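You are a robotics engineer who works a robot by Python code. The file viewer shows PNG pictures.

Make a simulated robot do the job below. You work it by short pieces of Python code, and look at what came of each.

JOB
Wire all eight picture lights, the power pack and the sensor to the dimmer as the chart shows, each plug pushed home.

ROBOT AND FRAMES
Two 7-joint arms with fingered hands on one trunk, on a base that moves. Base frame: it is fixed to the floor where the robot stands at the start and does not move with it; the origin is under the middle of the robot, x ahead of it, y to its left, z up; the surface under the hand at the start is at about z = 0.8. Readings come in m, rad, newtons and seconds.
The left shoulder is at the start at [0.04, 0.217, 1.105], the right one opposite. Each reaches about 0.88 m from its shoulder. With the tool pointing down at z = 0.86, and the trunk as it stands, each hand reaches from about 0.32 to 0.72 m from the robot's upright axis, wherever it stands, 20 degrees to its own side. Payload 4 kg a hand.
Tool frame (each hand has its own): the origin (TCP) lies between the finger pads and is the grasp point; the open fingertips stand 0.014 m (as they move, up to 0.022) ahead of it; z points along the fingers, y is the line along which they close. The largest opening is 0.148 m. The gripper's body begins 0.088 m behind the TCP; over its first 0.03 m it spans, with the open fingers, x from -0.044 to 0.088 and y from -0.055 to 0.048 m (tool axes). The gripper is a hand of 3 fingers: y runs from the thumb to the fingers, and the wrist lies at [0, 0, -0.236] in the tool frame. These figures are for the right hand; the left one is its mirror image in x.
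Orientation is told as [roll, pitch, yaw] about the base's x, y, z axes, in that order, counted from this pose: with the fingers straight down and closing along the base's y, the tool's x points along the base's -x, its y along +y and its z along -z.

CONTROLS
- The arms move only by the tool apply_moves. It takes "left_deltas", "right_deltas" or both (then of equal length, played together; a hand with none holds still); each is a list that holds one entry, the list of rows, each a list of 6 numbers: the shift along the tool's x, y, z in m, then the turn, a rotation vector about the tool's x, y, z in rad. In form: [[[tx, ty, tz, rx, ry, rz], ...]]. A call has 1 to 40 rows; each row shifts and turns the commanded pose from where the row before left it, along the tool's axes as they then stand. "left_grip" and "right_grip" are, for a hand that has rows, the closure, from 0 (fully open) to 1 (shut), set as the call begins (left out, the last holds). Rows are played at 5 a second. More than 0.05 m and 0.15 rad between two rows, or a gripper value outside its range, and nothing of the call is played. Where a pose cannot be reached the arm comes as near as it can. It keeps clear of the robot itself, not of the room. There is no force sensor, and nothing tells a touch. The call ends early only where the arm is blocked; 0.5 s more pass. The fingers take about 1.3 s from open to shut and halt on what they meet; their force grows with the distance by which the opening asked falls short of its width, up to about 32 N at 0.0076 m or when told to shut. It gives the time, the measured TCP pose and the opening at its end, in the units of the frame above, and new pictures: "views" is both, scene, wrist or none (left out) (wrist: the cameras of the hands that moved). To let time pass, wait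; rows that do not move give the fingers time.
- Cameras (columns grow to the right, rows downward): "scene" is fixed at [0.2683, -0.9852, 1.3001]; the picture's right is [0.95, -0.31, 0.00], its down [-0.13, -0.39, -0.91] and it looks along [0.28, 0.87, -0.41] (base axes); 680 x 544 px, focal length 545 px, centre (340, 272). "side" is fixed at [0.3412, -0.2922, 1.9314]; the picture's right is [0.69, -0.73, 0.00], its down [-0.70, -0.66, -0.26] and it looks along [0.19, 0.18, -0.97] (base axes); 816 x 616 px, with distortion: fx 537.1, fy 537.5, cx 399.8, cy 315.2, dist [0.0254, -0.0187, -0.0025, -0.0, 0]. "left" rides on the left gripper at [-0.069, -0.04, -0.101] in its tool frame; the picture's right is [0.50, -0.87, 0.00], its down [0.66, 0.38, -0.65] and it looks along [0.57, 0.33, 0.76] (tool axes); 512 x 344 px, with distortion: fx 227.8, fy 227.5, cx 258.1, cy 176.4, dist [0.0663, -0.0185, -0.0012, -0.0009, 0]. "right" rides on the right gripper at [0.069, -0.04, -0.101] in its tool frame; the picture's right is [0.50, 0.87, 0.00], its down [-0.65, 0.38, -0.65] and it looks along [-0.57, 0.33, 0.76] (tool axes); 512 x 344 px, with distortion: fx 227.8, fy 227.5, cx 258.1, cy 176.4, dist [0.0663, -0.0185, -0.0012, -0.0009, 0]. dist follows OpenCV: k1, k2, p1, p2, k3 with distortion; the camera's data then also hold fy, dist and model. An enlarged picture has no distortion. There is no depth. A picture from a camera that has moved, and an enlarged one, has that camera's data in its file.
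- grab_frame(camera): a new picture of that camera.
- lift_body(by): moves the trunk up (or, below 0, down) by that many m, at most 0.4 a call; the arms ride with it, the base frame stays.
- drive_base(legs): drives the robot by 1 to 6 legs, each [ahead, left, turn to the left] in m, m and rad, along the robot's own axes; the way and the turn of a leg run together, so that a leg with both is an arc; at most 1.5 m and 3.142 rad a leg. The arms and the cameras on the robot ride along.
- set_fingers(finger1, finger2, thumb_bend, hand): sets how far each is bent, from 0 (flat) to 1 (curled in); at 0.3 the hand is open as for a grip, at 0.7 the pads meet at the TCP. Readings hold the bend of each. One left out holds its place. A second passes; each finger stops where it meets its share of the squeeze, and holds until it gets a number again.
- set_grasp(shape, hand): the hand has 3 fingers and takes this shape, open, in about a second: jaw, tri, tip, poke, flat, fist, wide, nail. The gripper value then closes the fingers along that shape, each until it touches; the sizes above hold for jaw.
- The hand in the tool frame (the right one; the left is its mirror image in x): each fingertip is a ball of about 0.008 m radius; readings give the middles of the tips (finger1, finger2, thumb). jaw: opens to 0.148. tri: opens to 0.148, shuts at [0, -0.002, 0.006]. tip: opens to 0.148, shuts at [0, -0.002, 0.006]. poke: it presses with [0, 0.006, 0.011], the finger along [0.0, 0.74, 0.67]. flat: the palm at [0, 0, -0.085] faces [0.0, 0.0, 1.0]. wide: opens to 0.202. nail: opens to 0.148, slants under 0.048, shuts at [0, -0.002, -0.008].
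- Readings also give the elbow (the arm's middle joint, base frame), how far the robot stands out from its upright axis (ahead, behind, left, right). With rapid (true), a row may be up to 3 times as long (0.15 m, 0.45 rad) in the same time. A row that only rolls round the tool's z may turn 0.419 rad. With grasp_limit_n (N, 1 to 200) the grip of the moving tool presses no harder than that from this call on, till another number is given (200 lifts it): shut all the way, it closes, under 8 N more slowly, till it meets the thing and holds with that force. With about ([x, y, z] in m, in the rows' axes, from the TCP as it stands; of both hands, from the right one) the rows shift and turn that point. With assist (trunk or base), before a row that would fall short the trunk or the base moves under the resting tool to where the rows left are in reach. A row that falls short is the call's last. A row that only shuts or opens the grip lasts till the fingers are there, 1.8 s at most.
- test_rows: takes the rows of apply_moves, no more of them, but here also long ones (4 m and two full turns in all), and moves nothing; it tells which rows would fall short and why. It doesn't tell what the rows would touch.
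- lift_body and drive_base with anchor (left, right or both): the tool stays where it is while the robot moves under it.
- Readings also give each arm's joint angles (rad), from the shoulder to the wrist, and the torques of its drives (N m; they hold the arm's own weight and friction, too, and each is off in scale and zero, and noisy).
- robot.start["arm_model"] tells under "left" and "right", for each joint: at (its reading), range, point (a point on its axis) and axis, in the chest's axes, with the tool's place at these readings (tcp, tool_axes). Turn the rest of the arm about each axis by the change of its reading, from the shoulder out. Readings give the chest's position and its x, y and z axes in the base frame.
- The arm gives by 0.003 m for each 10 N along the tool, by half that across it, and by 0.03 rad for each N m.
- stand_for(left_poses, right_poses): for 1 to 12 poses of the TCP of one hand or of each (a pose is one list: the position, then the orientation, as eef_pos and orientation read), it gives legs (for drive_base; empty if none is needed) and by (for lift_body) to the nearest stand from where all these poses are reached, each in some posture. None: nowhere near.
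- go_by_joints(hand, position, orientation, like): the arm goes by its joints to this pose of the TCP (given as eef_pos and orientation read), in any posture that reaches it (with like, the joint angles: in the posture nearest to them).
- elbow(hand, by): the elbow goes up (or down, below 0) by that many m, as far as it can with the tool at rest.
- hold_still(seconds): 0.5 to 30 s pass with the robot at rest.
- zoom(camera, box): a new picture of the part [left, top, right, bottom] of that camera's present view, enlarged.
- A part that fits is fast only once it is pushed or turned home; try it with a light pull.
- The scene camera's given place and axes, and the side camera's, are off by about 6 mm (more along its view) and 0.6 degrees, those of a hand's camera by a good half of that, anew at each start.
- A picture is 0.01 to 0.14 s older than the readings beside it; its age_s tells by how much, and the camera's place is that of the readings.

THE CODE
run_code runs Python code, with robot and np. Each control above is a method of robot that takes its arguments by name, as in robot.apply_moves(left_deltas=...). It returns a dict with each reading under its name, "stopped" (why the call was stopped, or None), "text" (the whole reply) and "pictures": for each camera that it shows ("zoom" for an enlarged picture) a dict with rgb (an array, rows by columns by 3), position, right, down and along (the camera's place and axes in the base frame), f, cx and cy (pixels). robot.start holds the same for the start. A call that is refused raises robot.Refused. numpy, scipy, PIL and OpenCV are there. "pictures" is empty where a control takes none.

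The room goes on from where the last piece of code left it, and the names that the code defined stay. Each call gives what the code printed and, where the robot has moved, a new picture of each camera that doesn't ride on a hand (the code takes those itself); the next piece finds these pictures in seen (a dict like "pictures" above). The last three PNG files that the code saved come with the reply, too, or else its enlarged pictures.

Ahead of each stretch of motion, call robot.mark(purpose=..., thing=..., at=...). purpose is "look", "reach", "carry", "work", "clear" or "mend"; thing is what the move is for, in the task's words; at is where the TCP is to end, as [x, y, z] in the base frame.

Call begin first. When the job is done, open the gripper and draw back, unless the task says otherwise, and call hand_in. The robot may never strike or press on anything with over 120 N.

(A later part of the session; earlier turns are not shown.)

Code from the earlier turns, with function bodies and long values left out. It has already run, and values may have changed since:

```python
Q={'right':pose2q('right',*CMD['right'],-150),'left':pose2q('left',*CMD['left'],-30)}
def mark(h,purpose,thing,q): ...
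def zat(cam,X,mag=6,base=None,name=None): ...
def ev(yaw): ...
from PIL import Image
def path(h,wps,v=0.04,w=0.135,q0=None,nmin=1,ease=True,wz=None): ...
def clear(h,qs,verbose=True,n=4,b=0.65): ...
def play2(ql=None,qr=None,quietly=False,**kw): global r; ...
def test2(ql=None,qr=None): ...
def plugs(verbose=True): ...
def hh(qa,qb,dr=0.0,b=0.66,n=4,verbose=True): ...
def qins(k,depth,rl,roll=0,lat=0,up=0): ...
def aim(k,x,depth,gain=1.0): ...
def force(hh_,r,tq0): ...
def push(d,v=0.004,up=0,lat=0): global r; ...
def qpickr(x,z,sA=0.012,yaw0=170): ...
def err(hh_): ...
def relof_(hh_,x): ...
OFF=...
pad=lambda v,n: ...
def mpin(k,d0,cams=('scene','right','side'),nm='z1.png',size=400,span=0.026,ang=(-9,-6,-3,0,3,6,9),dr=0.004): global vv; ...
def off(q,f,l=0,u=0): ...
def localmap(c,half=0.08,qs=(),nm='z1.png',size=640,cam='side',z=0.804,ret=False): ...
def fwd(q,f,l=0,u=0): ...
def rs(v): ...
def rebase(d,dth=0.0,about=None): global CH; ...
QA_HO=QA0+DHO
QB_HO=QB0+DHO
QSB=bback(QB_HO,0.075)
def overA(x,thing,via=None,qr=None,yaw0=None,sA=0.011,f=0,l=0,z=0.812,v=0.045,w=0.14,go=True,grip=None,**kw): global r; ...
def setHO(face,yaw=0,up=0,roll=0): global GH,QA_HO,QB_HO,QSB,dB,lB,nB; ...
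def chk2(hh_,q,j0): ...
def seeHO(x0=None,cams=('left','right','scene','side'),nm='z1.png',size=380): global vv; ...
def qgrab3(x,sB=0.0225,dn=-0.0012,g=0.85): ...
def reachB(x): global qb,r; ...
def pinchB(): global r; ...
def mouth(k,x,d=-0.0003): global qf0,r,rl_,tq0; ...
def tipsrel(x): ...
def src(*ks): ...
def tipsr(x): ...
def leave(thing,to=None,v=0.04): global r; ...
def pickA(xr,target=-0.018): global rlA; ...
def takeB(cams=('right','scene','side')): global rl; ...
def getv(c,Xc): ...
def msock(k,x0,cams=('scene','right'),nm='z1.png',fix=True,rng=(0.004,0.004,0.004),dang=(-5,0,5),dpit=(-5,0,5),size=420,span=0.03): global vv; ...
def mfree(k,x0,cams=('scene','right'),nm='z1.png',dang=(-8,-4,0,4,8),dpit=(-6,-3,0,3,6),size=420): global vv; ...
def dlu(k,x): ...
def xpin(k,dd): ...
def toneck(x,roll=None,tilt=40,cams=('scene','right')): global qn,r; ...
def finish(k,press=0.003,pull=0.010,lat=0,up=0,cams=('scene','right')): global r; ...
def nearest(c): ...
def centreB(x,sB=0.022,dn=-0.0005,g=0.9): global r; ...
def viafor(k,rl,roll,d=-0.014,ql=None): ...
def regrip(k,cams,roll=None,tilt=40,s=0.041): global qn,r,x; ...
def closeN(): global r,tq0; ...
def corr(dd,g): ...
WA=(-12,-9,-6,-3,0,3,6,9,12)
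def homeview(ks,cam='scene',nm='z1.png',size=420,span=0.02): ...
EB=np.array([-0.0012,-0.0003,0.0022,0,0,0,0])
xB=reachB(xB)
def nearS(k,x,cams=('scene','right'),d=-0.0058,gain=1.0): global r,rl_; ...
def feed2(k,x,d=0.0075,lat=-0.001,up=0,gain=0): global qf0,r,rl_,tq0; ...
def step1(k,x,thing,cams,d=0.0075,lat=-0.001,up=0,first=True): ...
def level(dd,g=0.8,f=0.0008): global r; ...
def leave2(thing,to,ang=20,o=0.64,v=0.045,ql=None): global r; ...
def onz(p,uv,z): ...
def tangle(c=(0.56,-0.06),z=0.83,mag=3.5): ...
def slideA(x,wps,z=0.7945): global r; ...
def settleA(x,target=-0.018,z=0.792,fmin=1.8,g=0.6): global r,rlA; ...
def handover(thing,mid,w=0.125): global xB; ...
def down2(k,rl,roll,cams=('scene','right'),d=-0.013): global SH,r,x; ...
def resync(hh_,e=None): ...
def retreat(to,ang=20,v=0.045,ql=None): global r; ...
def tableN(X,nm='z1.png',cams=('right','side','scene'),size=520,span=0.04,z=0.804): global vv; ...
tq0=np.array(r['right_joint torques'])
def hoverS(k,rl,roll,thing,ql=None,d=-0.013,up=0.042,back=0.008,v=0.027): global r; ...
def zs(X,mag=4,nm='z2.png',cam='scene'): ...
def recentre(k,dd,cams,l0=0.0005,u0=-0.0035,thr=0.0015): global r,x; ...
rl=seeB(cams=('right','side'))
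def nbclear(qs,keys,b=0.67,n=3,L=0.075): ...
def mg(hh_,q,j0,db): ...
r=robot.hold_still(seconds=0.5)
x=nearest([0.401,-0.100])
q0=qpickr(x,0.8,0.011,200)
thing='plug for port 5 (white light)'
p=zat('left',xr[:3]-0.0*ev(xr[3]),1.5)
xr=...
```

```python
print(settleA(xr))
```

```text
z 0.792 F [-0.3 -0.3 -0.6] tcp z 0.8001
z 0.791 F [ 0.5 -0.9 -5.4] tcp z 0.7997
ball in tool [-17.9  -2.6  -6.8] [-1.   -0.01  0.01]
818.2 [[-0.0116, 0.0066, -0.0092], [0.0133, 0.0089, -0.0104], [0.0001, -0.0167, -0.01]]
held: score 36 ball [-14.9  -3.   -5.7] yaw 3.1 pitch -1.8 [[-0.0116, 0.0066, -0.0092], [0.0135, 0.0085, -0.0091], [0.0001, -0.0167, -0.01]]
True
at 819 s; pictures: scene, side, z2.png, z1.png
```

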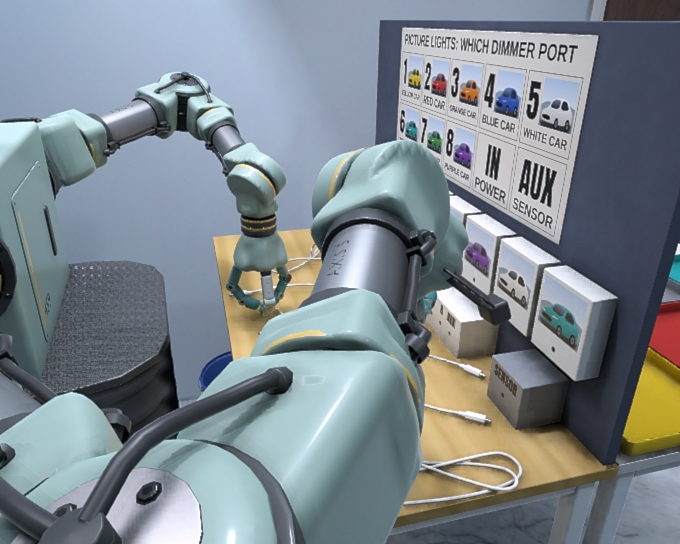

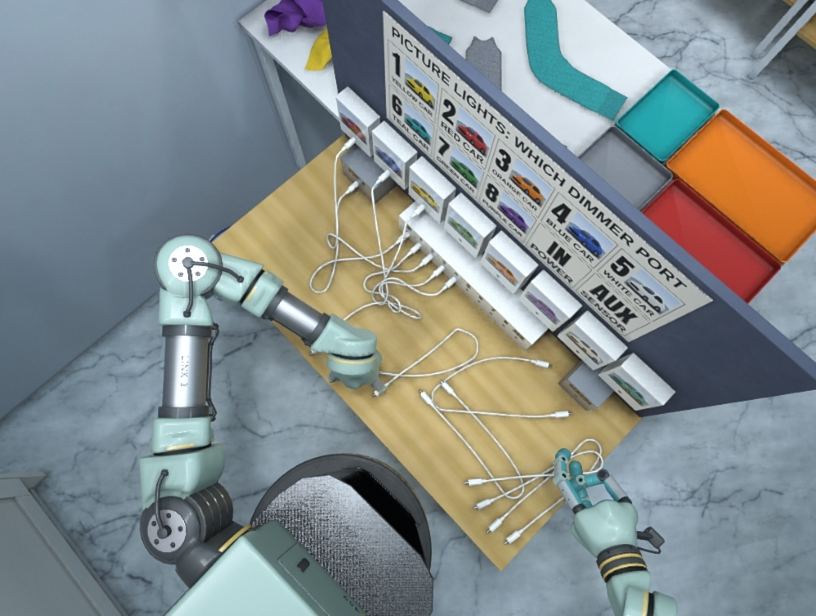

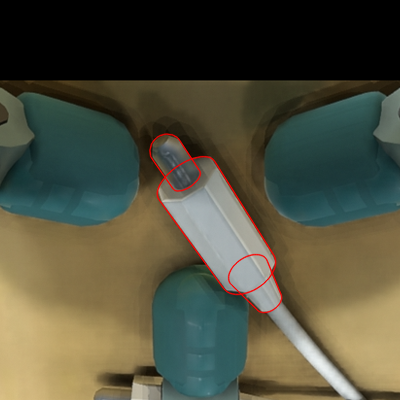

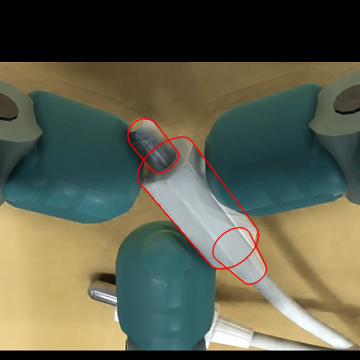

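```python
def carryW(thing,wps,v=0.03,w=0.125,viaR=()):
    global r
    mark('left','carry',thing,QA_HO); ql=path('left',list(wps)+[QA_HO],v=v,w=w)
    qr=path('right',list(viaR)+[QSB],nmin=max(3,len(ql)-3)) if np.abs(QSB-Q['right']).max()>1e-4 else None
    n=max(len(ql),0 if qr is None else len(qr)); qrr=pad(qr,n) if qr is not None else [Q['right']]*n
    c=hh(pad(ql,n),qrr,b=0.62,verbose=False); t=test2(ql,qr); print(len(ql),'clear',round(c,3),t[:260])
    if c<0.01 or 'every row' not in t: return False
    r=play2(ql,qr,quietly=True); print(r['time_s'],r['left_fingertips']); return True
def meet():
    global xB
    xB=seeHO(cams=('left','right','side'),nm='z2.png'); y=xB.copy(); y[:3]-=OFF['left']; a=relof_('left',y)
    if abs(a[1][2])>0.4 or abs(a[1][1])>0.25 or np.linalg.norm(a[0]-[-0.015,-0.003,-0.006])>0.006: print('odd hold'); return False
    y=reachB(xB)
    if y is None: return False
    xB=y; return True
setHO((0.572,-0.215,0.975),27); print(QA_HO.round(3),QB_HO.round(3),chk2('left',QA_HO,r['left_joint angles']),chk2('right',QB_HO,r['right_joint angles']),Q['left'].round(3))
if carryW(thing,[np.r_[0.445,-0.10,0.838,205,0,0,0],np.r_[0.485,-0.105,0.865,190,-5,0,0],np.r_[0.535,-0.16,0.935,165,-18,0,0]]): print(meet())
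```

```text
[  0.565  -0.22    0.956 117.    -45.      0.      0.   ] [  0.557  -0.225   0.972 387.     40.     54.    180.   ] ok(j4 0.62) ok(j4 0.70) [  0.406  -0.123   0.815 211.253   0.      0.      0.   ]
17 clear 0.03 every row is in reach
824.1 [[-0.0126, 0.0071, -0.0093], [0.0139, 0.007, -0.0084], [-0.0002, -0.0162, -0.0081]]
plug [ 0.5735 -0.2097  0.9756 35.5177  0.6298] score 66 in left [-14.4  -3.8  -8.9] [-0.99  0.11 -0.09]
[(('frT', 'fT1'), np.float64(2.6)), (('frT', 'fT-1'), np.float64(3.4)), (('fr0', 'fT1'), np.float64(4.6)), (('fr0', 'fT-1'), np.float64(4.6))]
[  0.549  -0.226   0.975 393.465  45.226  53.826 180.   ] every row is in reach
plug [ 0.5747 -0.2088  0.9731 35.6302  1.034 ] score 88 in left [-15.2  -1.5  -6.4] [-0.99  0.12 -0.09]
pinch point: sB, n, lateral mm [20.3 -0.1 -0.4]
True
at 826 s; pictures: scene, side, z2.png, z1.png
```

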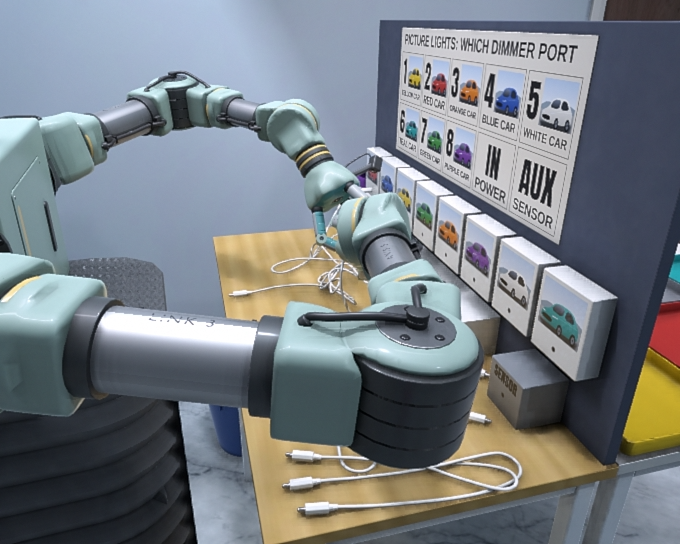

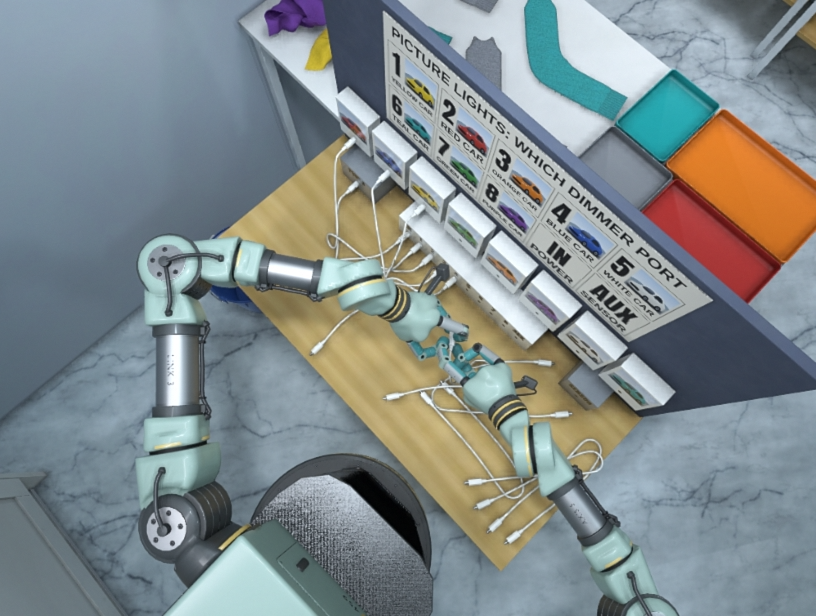

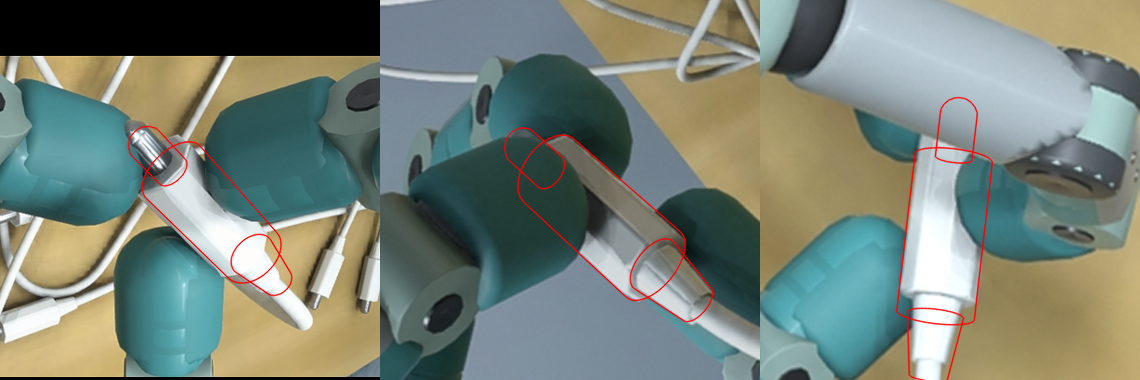

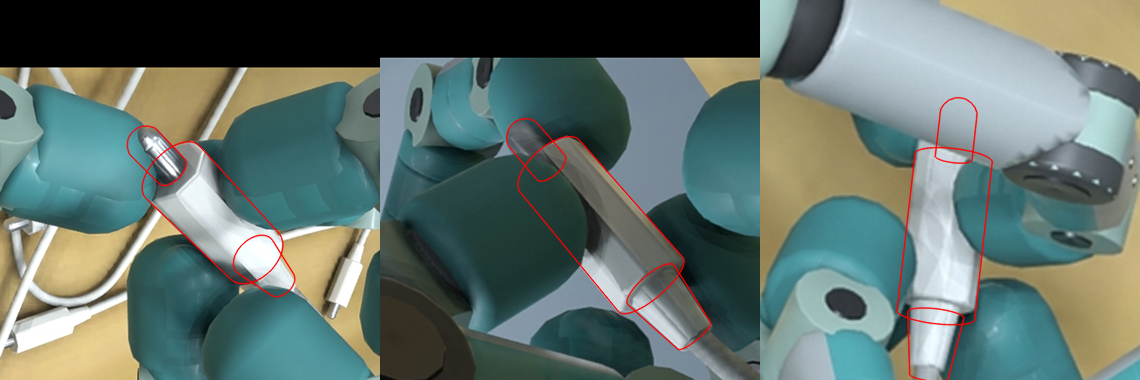

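```python
if takeB(cams=('right','side')):
    k='5'
    for roll in (14,18,22):
        q=qins(k,-0.014,rl,roll); print(roll,q.round(3),chk2('right',q,r['right_joint angles']),chk2('right',off(q,0.025),r['right_joint angles']))
    localmap([0.53,-0.22],0.17,size=700,nm='z2.png')
```

```text
[0.67, 0.65, 1.0] [[0.011, 0.0045, 0.0084], [-0.0135, 0.006, 0.0095]] sep 0.0245
830.0 [[0.011, 0.0045, 0.0084], [-0.0129, 0.0045, 0.0092]]
score 78 51 in pinch [ -0.1 -15.   25.9] [-0.022 -0.709  0.705] tilt 44.9
s 19.1 n -1.7
14 [  0.646  -0.156   0.829 355.716  44.557  14.    180.   ] ok(j5 0.10) ok(j2 0.15)
18 [  0.646  -0.156   0.829 355.69   44.463  18.    180.   ] ok(j5 0.08) ok(j5 0.14)
22 [  0.646  -0.156   0.829 355.656  44.364  22.    180.   ] ok(j5 0.06) ok(j5 0.12)
at 830 s; pictures: scene, side, z1.png, z2.png
```

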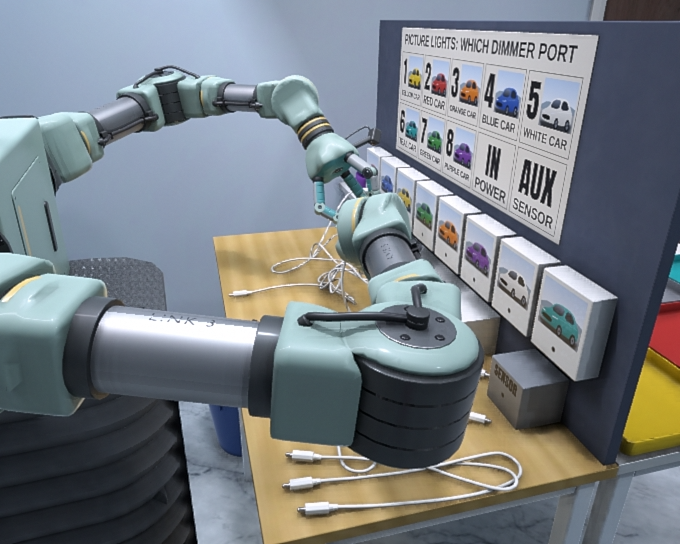

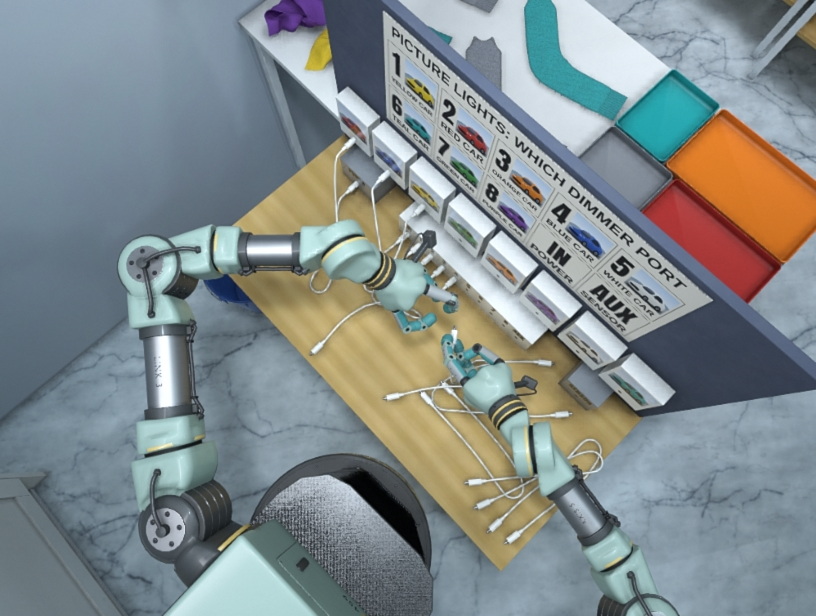

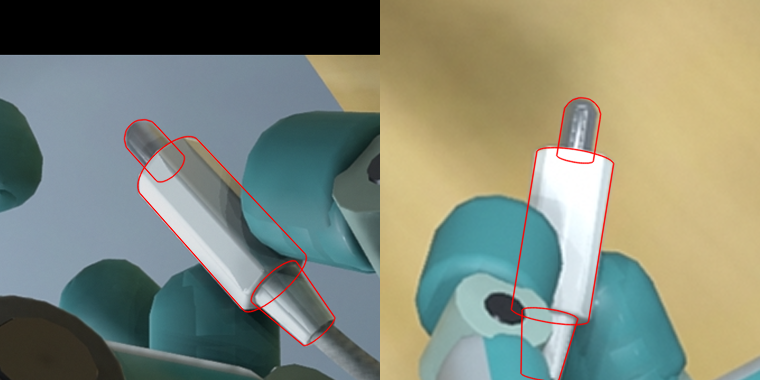

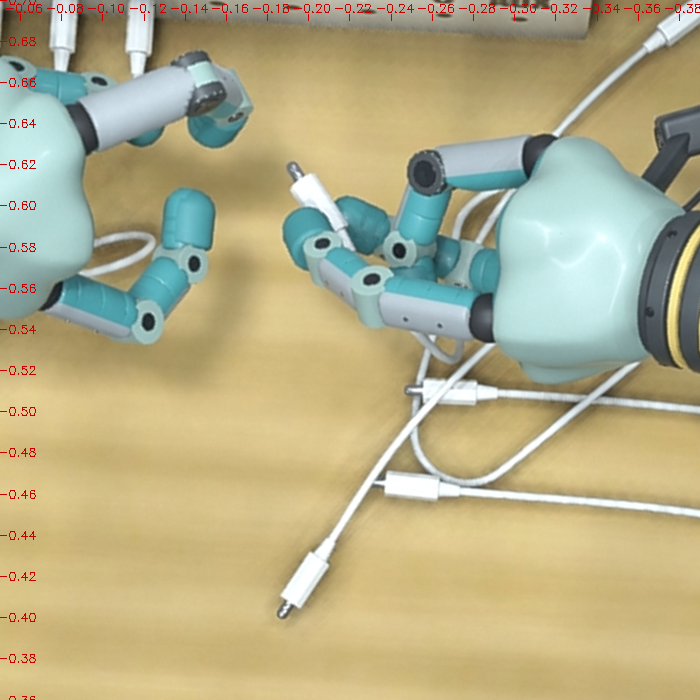

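```python
roll=15; QL=np.r_[0.44,0.0,1.0,180,0,0,0]; ql=path('left',[QL],v=0.04,w=0.14)
def hoverS(k,rl,roll,thing,ql=None,d=-0.013,up=0.042,back=0.008,v=0.027,bias=(0,0,0),delay=0):
    global r
    q=Q['right'].copy(); pre=qins(k,d,rl,roll)-EB; hov=off(pre,-back,-0.004,up)
    base=np.r_[0.45*q[:2]+0.55*hov[:2]-[0.012,0],0.5*(q[2]+hov[2])+0.012,0.5*(q[3:]+hov[3:])]; base[:3]+=bias
    for dy,dt,dr in ((0,0,0),(0,-8,0),(6,-8,-6),(8,-14,-10),(12,-18,-14),(0,-18,-14),(15,-22,-18),(0,8,0),(0,0,12)):
        qr=path('right',[base+np.r_[0,0,0,dy,dt,dr,0],hov],v=v,w=0.1); qr=np.vstack([[q]*delay,qr]) if delay else qr; t=test2(ql,np.vstack([qr,[pre,off(pre,0.022)]]))
        if 'every row' in t: break
        print((dy,dt,dr),t[:150])
    else: return False
    n=max(len(qr),0 if ql is None else len(ql)); c=hh(pad(ql,n)[2:] if ql is not None else [Q['left']]*n,pad(qr,n)[2:] if ql is not None else qr,dr=0.006,b=0.67,verbose=False); cw=clear('right',qr,n=2); print(len(qr),'hands',round(c,3))
    if c<0.008 or cw<0.003: return False
    mark('right','carry',thing,pre); r=play2(ql,qr,quietly=True); print(r['time_s'],r['right_fingertips'][:2],r['right_joint angles']); return True
print(hoverS(k,rl,roll,thing,ql=ql,bias=(-0.005,0.035,0.015),delay=3)); zs([0.60,-0.18,0.85],3.5)
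```

```text
clear [('f20', 'dimmer', 50), ('f10', 'dimmer', 50)]
14 hands 0.03
834.2 [[0.011, 0.0045, 0.0084], [-0.0129, 0.0045, 0.0092]] [1.655, -0.199, -1.894, 1.311, -2.651, 1.377, 1.588]
True
at 834 s; pictures: scene, side, z2.png
```

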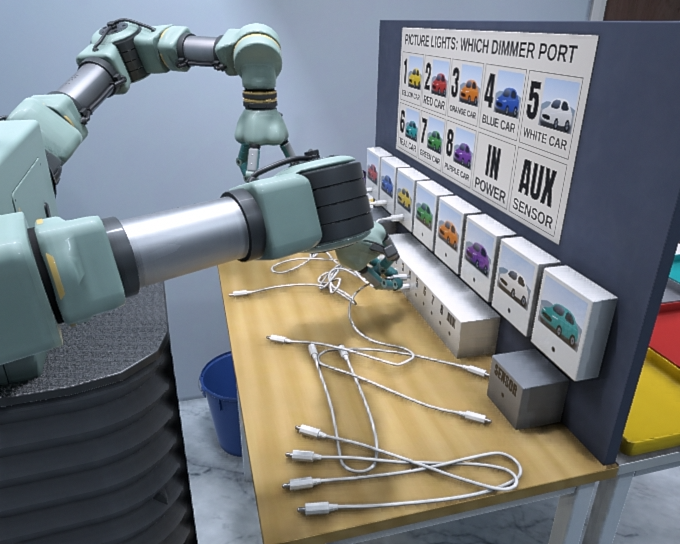

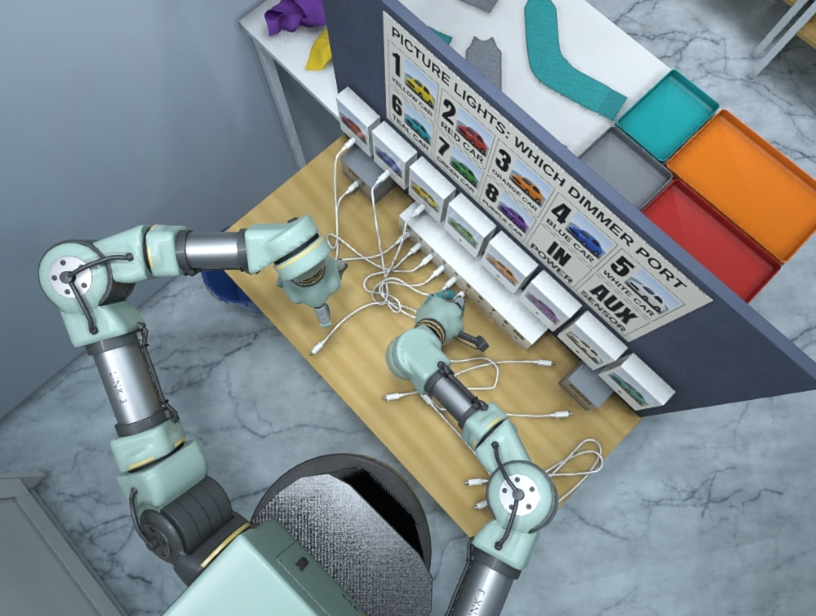

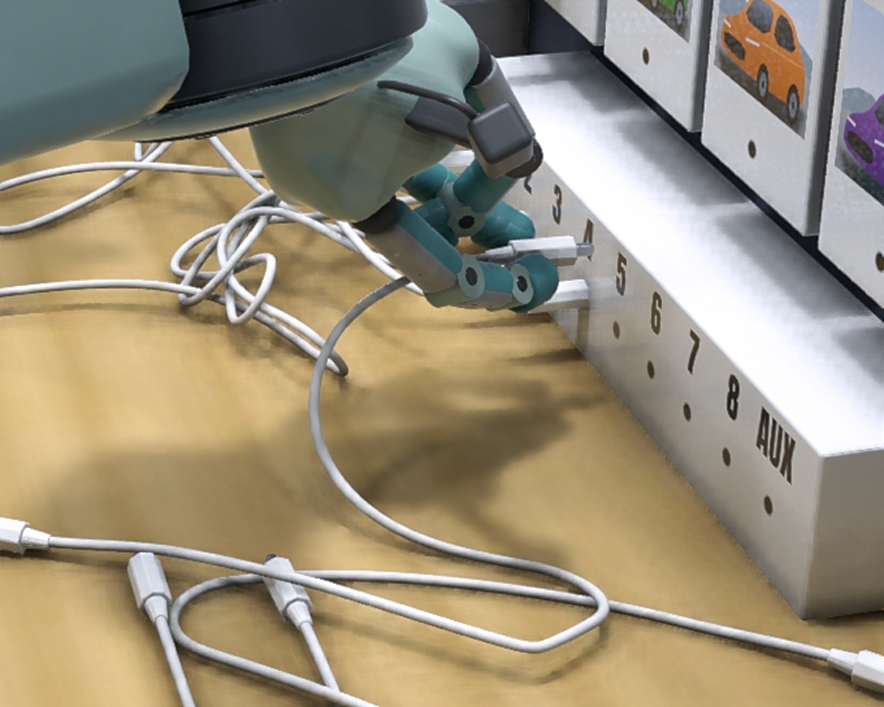

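```python
CAMS=('scene','right'); x=down2(k,rl,roll,cams=CAMS); print(r['right_joint angles'],(err('right')[:3]*1000).round(1))
```

```text
[[0.011, 0.0045, 0.0084], [-0.0129, 0.0045, 0.0092]]
scene shift [ 0.1 -0.1 -0.1] ; right shift [ 2.2 -0.7  0.5] ; ball (depth,left,up) [-10.3   0.5  -1.7] yaw err 3.6 pitch 5.8
[1.562, -0.227, -1.922, 1.222, -2.698, 1.319, 1.602] [ 2.3 -1.7  2.1]
at 836 s; pictures: scene, side, z1.png
```

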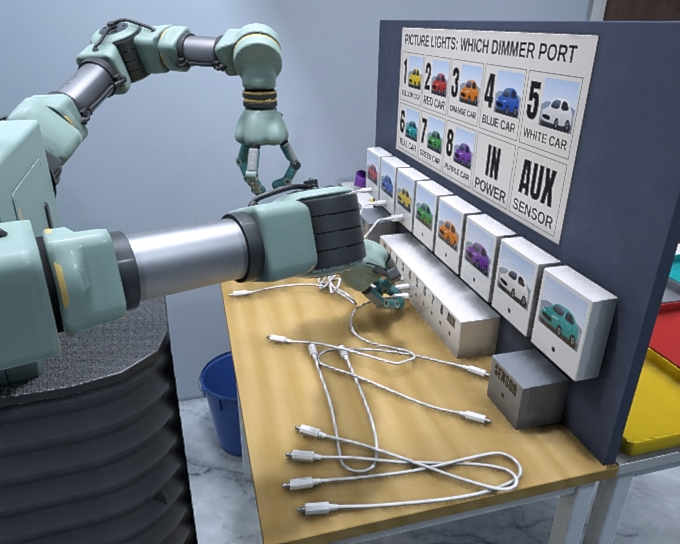

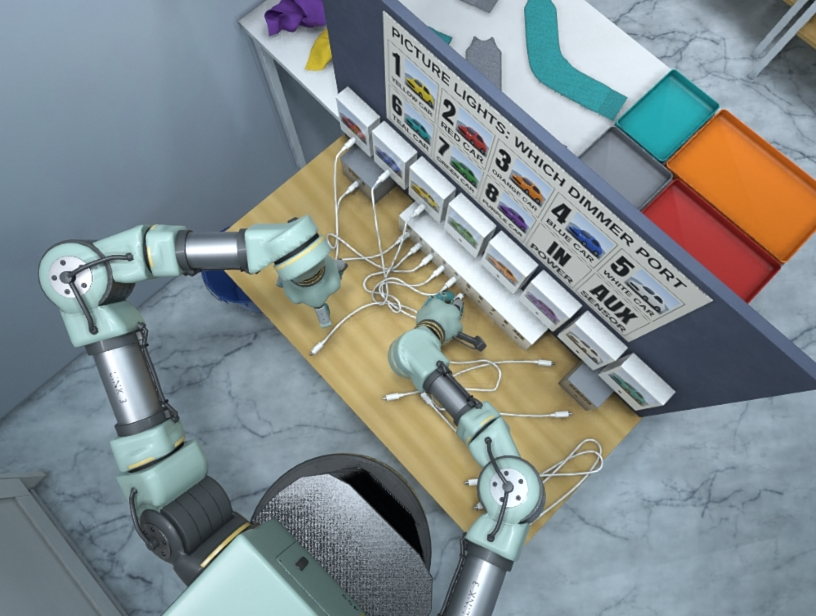

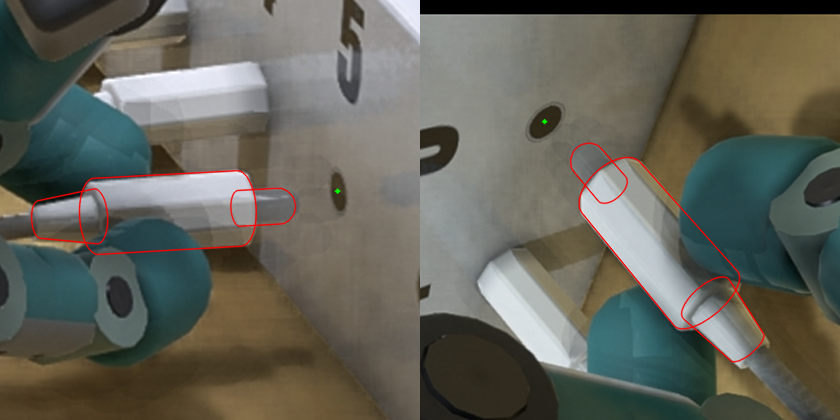

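```python
def step2(k,x,thing,cams,gain=0.7,d=0.0075):
    qa=aim(k,x,-0.0065,gain=gain)[0]; t=test2(None,[qa,off(qa,0.015)])
    if 'every row' not in t: print(t[:250]); return x,None
    mark('right','work',thing,aim(k,x,0.002)[0]); x=nearS(k,x,cams=cams,d=-0.0065,gain=gain); print(r['right_joint angles'])
    return step1(k,x,thing,cams,first=False,d=d)
x,dd=step2(k,x,thing,CAMS)
```

```text
scene shift [ 0.1 -0.1 -0.1] ; right shift [ 2.8 -1.2  0.6] ; ball (depth,left,up) [-5.3 -0.7  0.5] yaw err -1.5 pitch -0.9
[1.559, -0.26, -1.965, 1.208, -2.78, 1.37, 1.674]
[[0.0085, 0.0051, 0.0067], [-0.0112, 0.0055, 0.0078]] F [-0.  -1.5  1.1]
depth 2.4 mm (home 6.8) yaw err -5.3 pitch -8.0
at 838 s; pictures: scene, side, z2.png, z1.png
```

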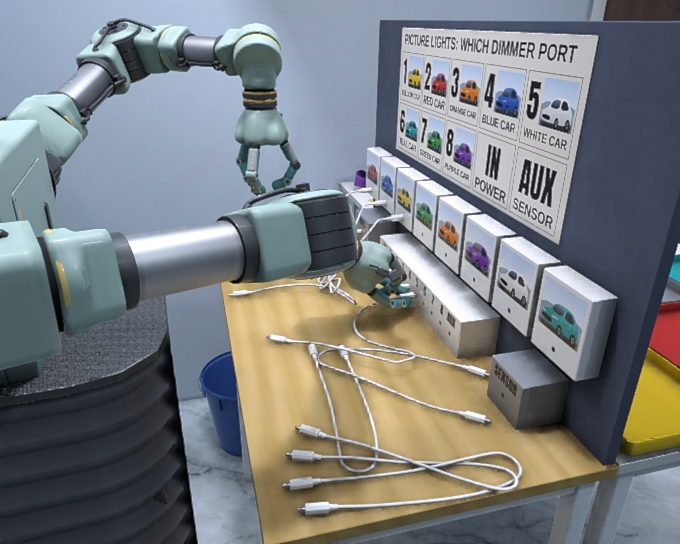

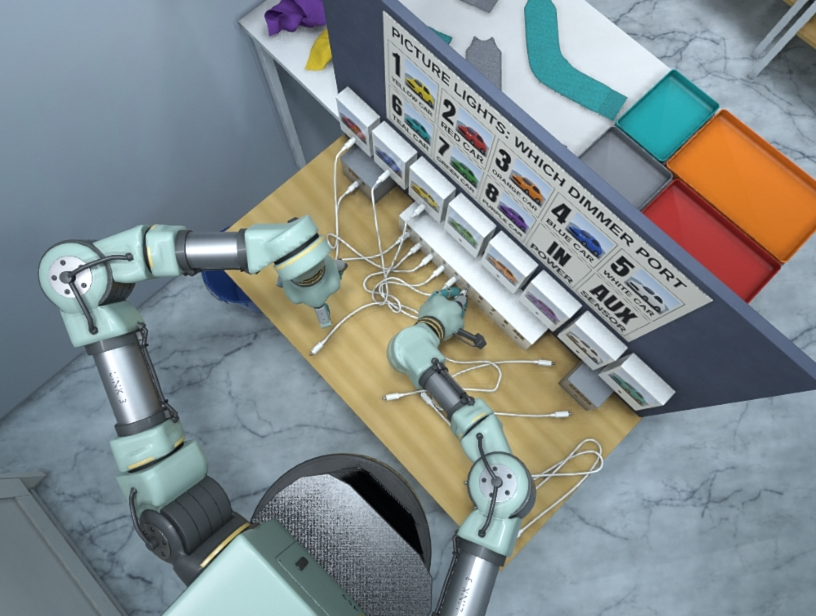

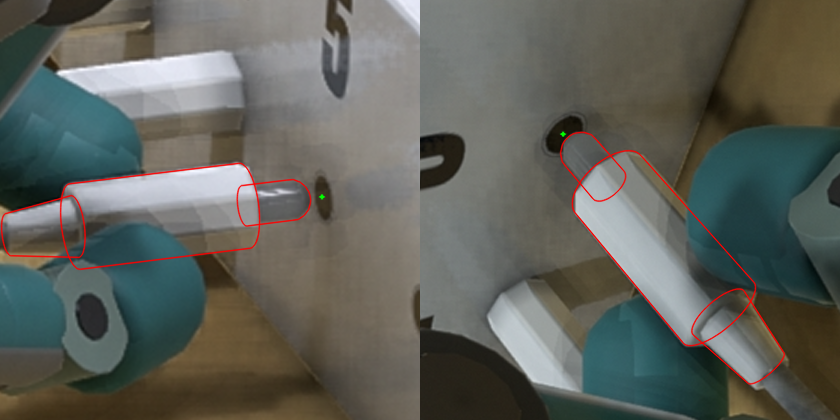

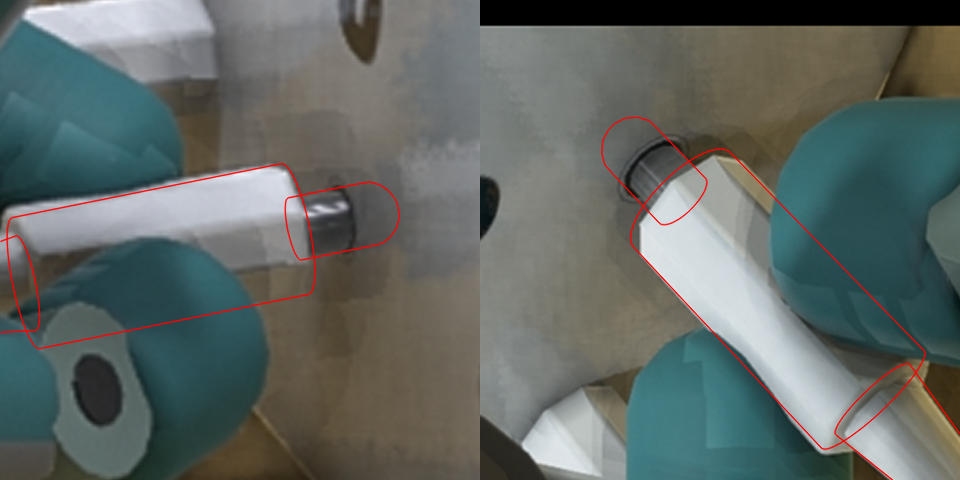

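```python
dd=regrip(k,CAMS,roll=15,tilt=38); print(dd)
```

```text
depth 1.9 mm (home 6.8) yaw err -0.5 pitch -3.4
clear [('f10', 'table', 13), ('f11', 'table', 18)]
depth 1.7 mm (home 6.8) yaw err 0.7 pitch -1.6
tips in plug frame (s from face, left, up) [[39.2, -15.3, -8.4], [38.1, 19.0, 0.2], [79.8, -3.7, 19.0]]
err [ 3.1 -3.1  3.6]
(np.float64(0.0017231844570798354), np.float64(0.7130460154515339), np.float64(-1.64372645722013))
at 841 s; pictures: scene, side, z2.png, z1.png
```

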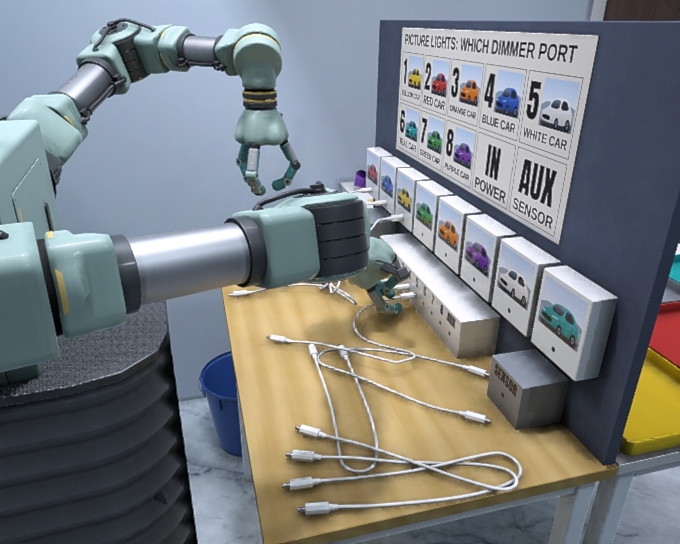

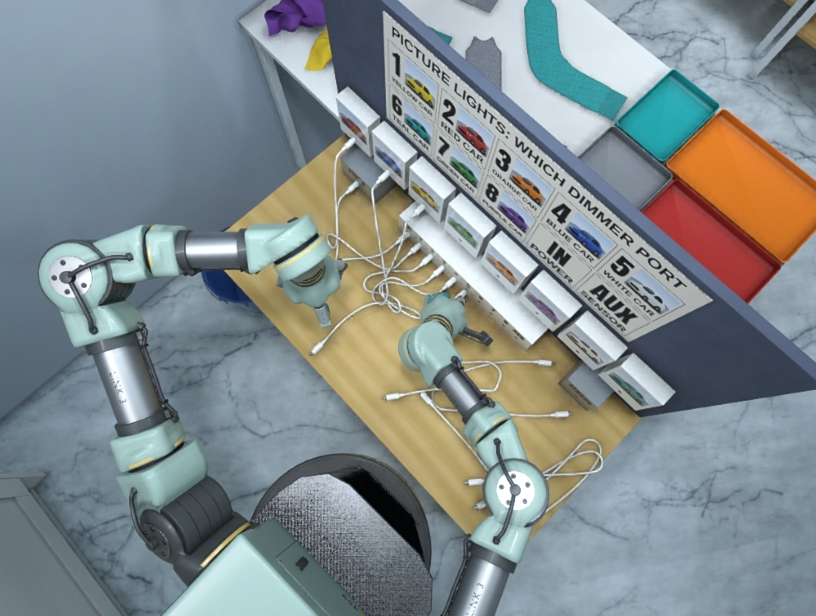

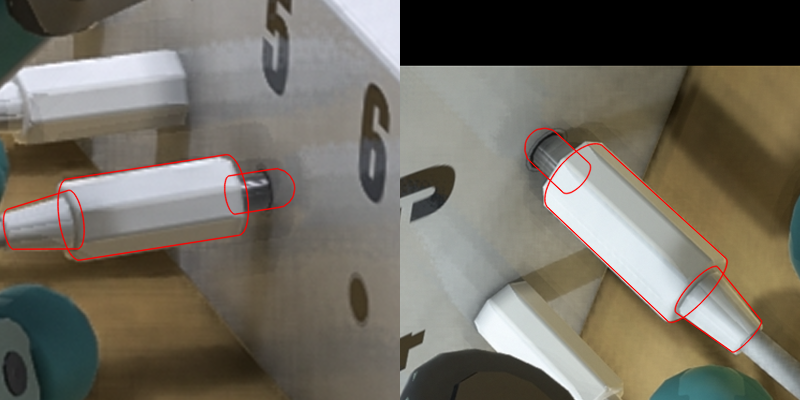

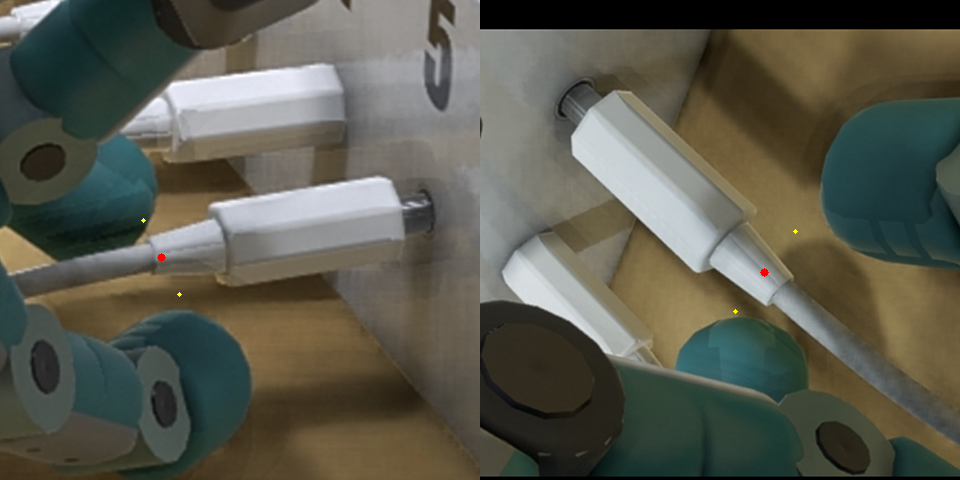

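```python
closeN(); push(0.009,v=0.004,up=0.0009); dd=mpin(k,0.0035,cams=CAMS,dr=0.002,ang=WA)
```

```text
[[0.0077, 0.0031, 0.0068], [-0.0077, 0.0033, 0.0062]] [ 2.5 -0.6  1.1]
right t 843.7 rows 4 err [-1.8 -0.5  2.9] [-8.  9.  4.] q [ 1.54 -0.21 -1.85  1.13 -2.52  1.24  1.41] [0.7, 0.68, 1.0]
[[0.0079, 0.004, 0.0055], [-0.0082, 0.004, 0.0072]] F [ 7.6 -2.7  3. ]
depth 3.0 mm (home 6.8) yaw err 1.4 pitch 7.2
at 844 s; pictures: scene, side, z1.png
```

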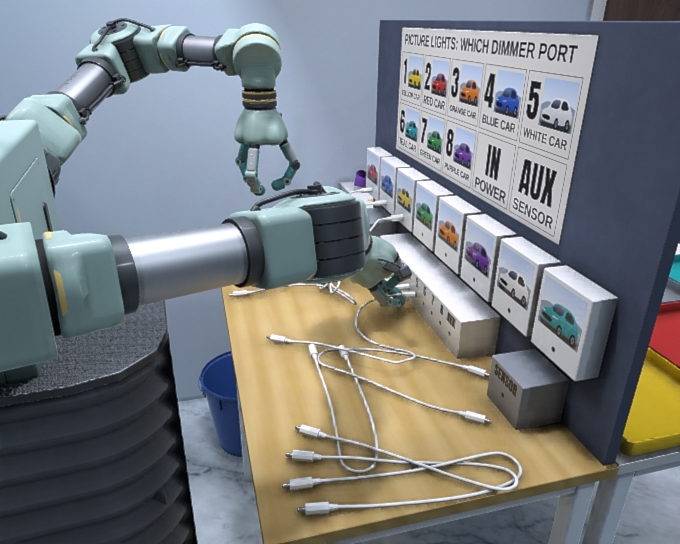

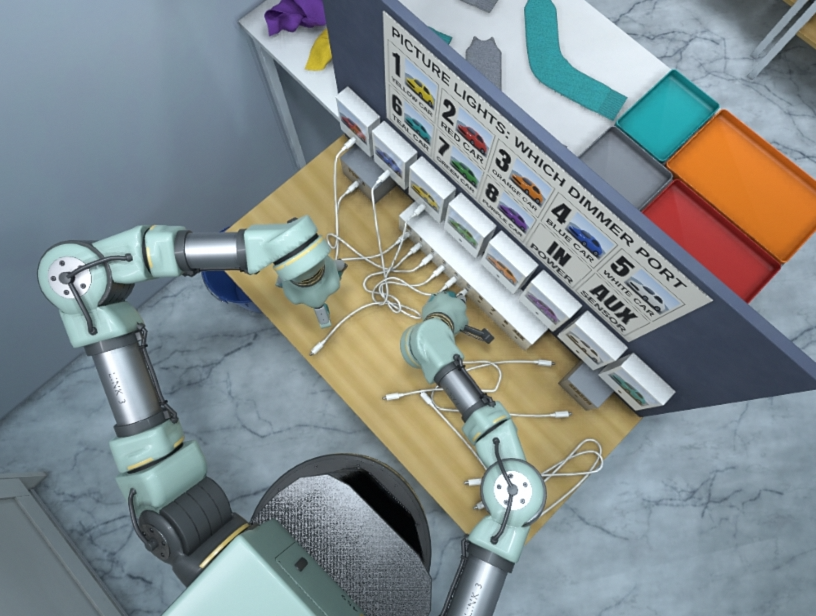

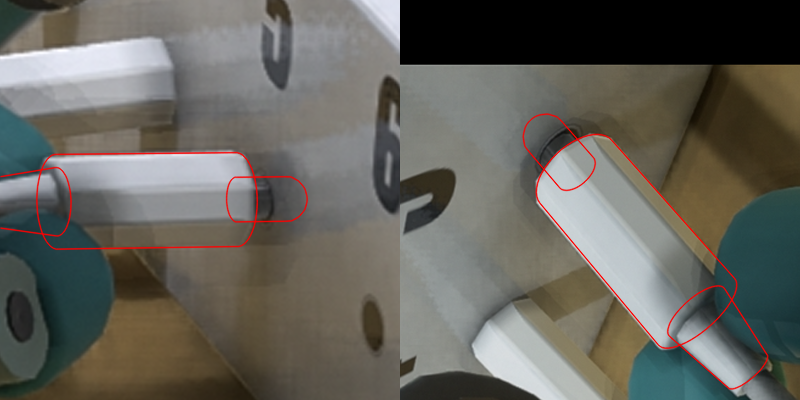

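```python
push(0.002,v=0.002,up=-0.0025,lat=0.0004); dd=mpin(k,0.0045,cams=CAMS,dr=0.0025,ang=WA)
```

```text
right t 844.8 rows 3 err [-0.8 -2.1  2. ] [-8. 10.  5.] q [ 1.53 -0.22 -1.85  1.11 -2.52  1.23  1.41] [0.68, 0.71, 1.0]
[[0.0092, 0.0045, 0.0075], [-0.0055, 0.0052, 0.0046]] F [ 6.9 -0.8  1.1]
depth 4.2 mm (home 6.8) yaw err 8.5 pitch 5.7
at 845 s; pictures: scene, side, z1.png
```

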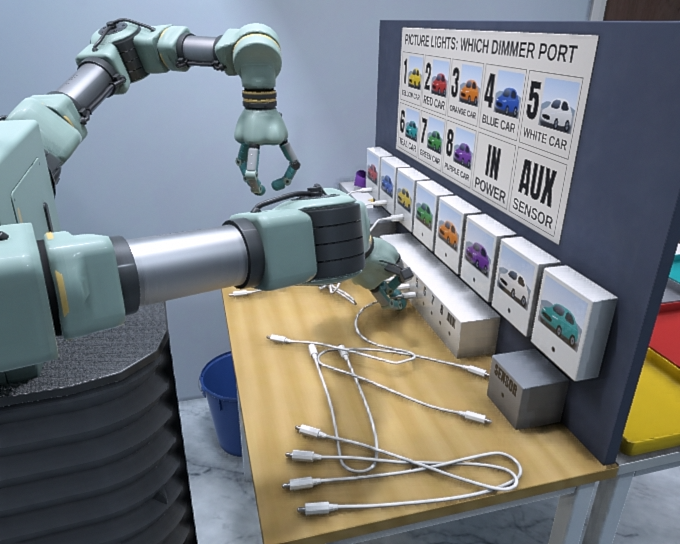

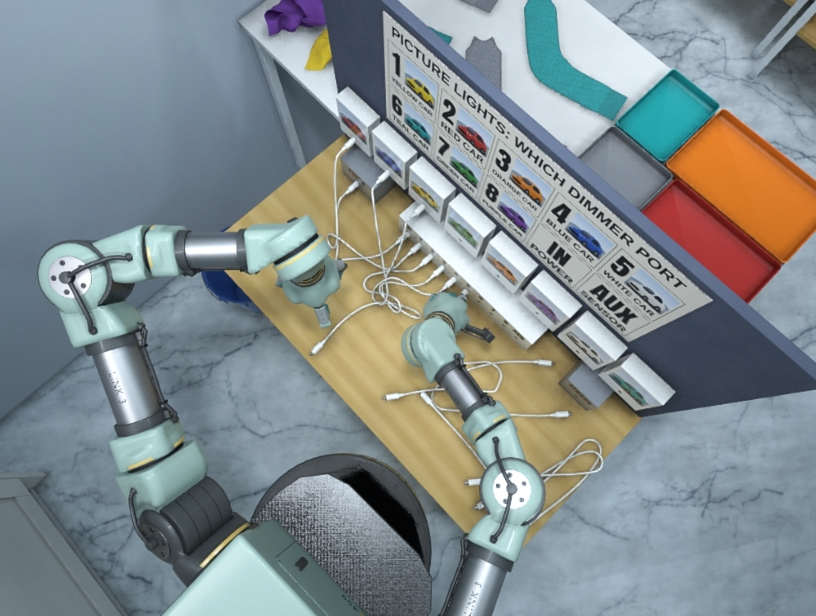

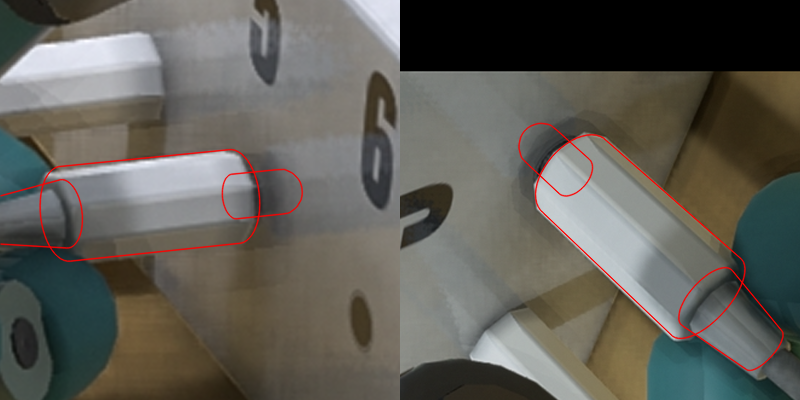

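```python
mark('right','mend',thing,Q['right'])
dd=regrip(k,CAMS,roll=15,tilt=38); print(dd)
```

```text
depth 2.5 mm (home 6.8) yaw err 8.2 pitch 5.3
clear [('f10', 'table', 19), ('thumbk', 'dimmer', 20)]
depth 2.5 mm (home 6.8) yaw err 7.8 pitch 5.4
tips in plug frame (s from face, left, up) [[40.1, -16.3, -9.1], [37.4, 19.4, 0.4], [81.9, 0.5, 14.1]]
err [ 4.  -2.8  3.7]
(np.float64(0.002497972018118502), np.float64(7.835689365182047), np.float64(5.438033426306712))
at 847 s; pictures: scene, side, z2.png, z1.png
```

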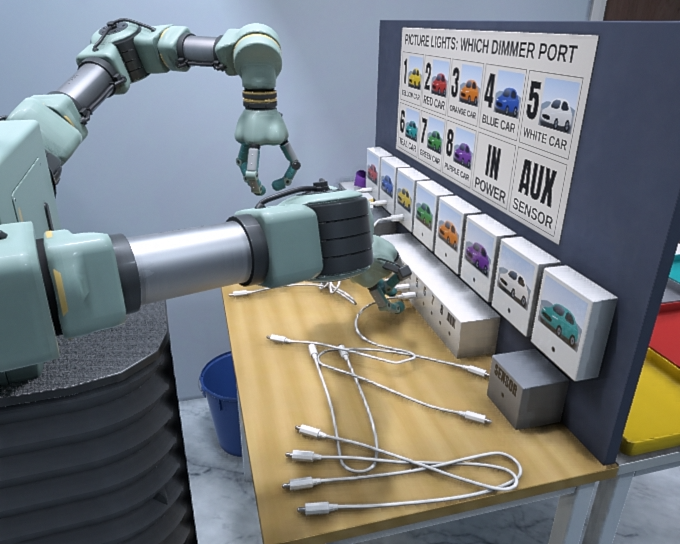

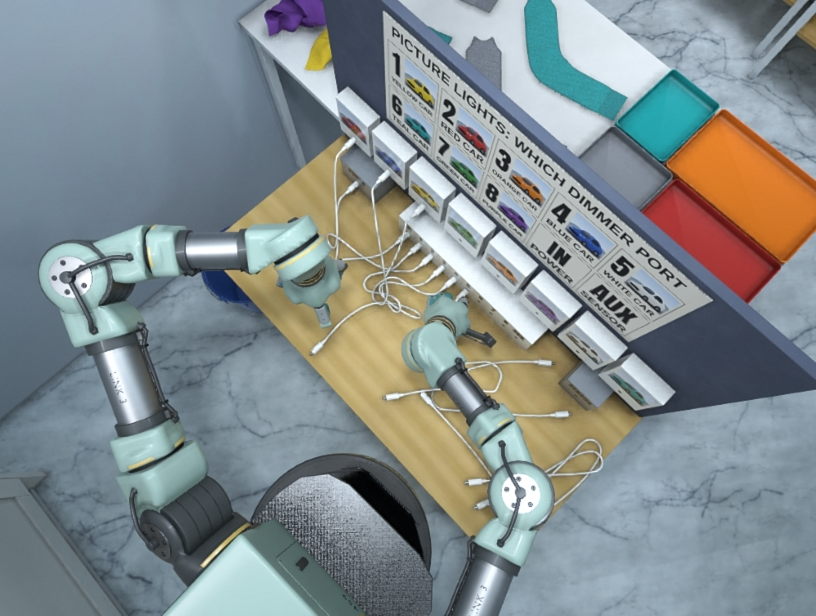

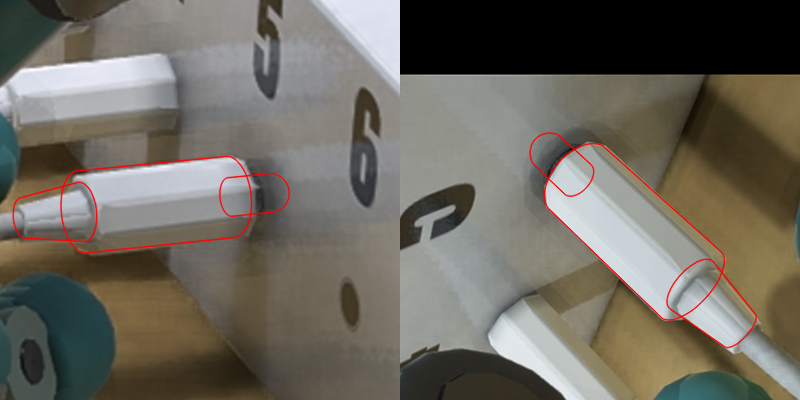

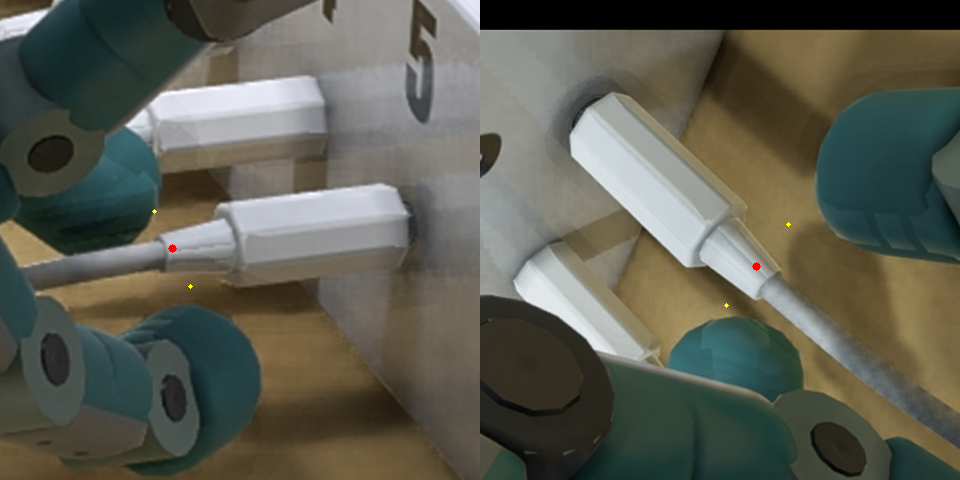

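```python
q=off(Q['right'],0.0015,0,0.0012); r=play2(None,[q],quietly=True); closeN(); q=Q['right'].copy()
r=play2(None,[off(q,0.0005,0.002,-0.0015),off(q,0.0012,0.0038,-0.0029),off(q,0.0035,0.004,-0.003),off(q,0.0035,0.004,-0.003)]); print(r['right_fingertips'][:2],force('right',r,tq0)); dd=mpin(k,0.005,cams=CAMS,dr=0.0025,ang=WA)
```

```text
[[0.0066, 0.0041, 0.0063], [-0.0074, 0.0029, 0.0062]] [ 2.3 -2.3 -1.4]
right t 849.9 rows 4 err [ 1.7 -0.2  3. ] [-1.  8.  4.] q [ 1.55 -0.2  -1.85  1.15 -2.53  1.25  1.43] [0.69, 0.7, 1.0]
[[0.0095, 0.0018, 0.0063], [-0.0063, 0.0031, 0.0058]] [ 2.9 -1.5 -2.1]
depth 6.3 mm (home 6.8) yaw err 3.4 pitch -3.4
at 850 s; pictures: scene, side, z1.png
```

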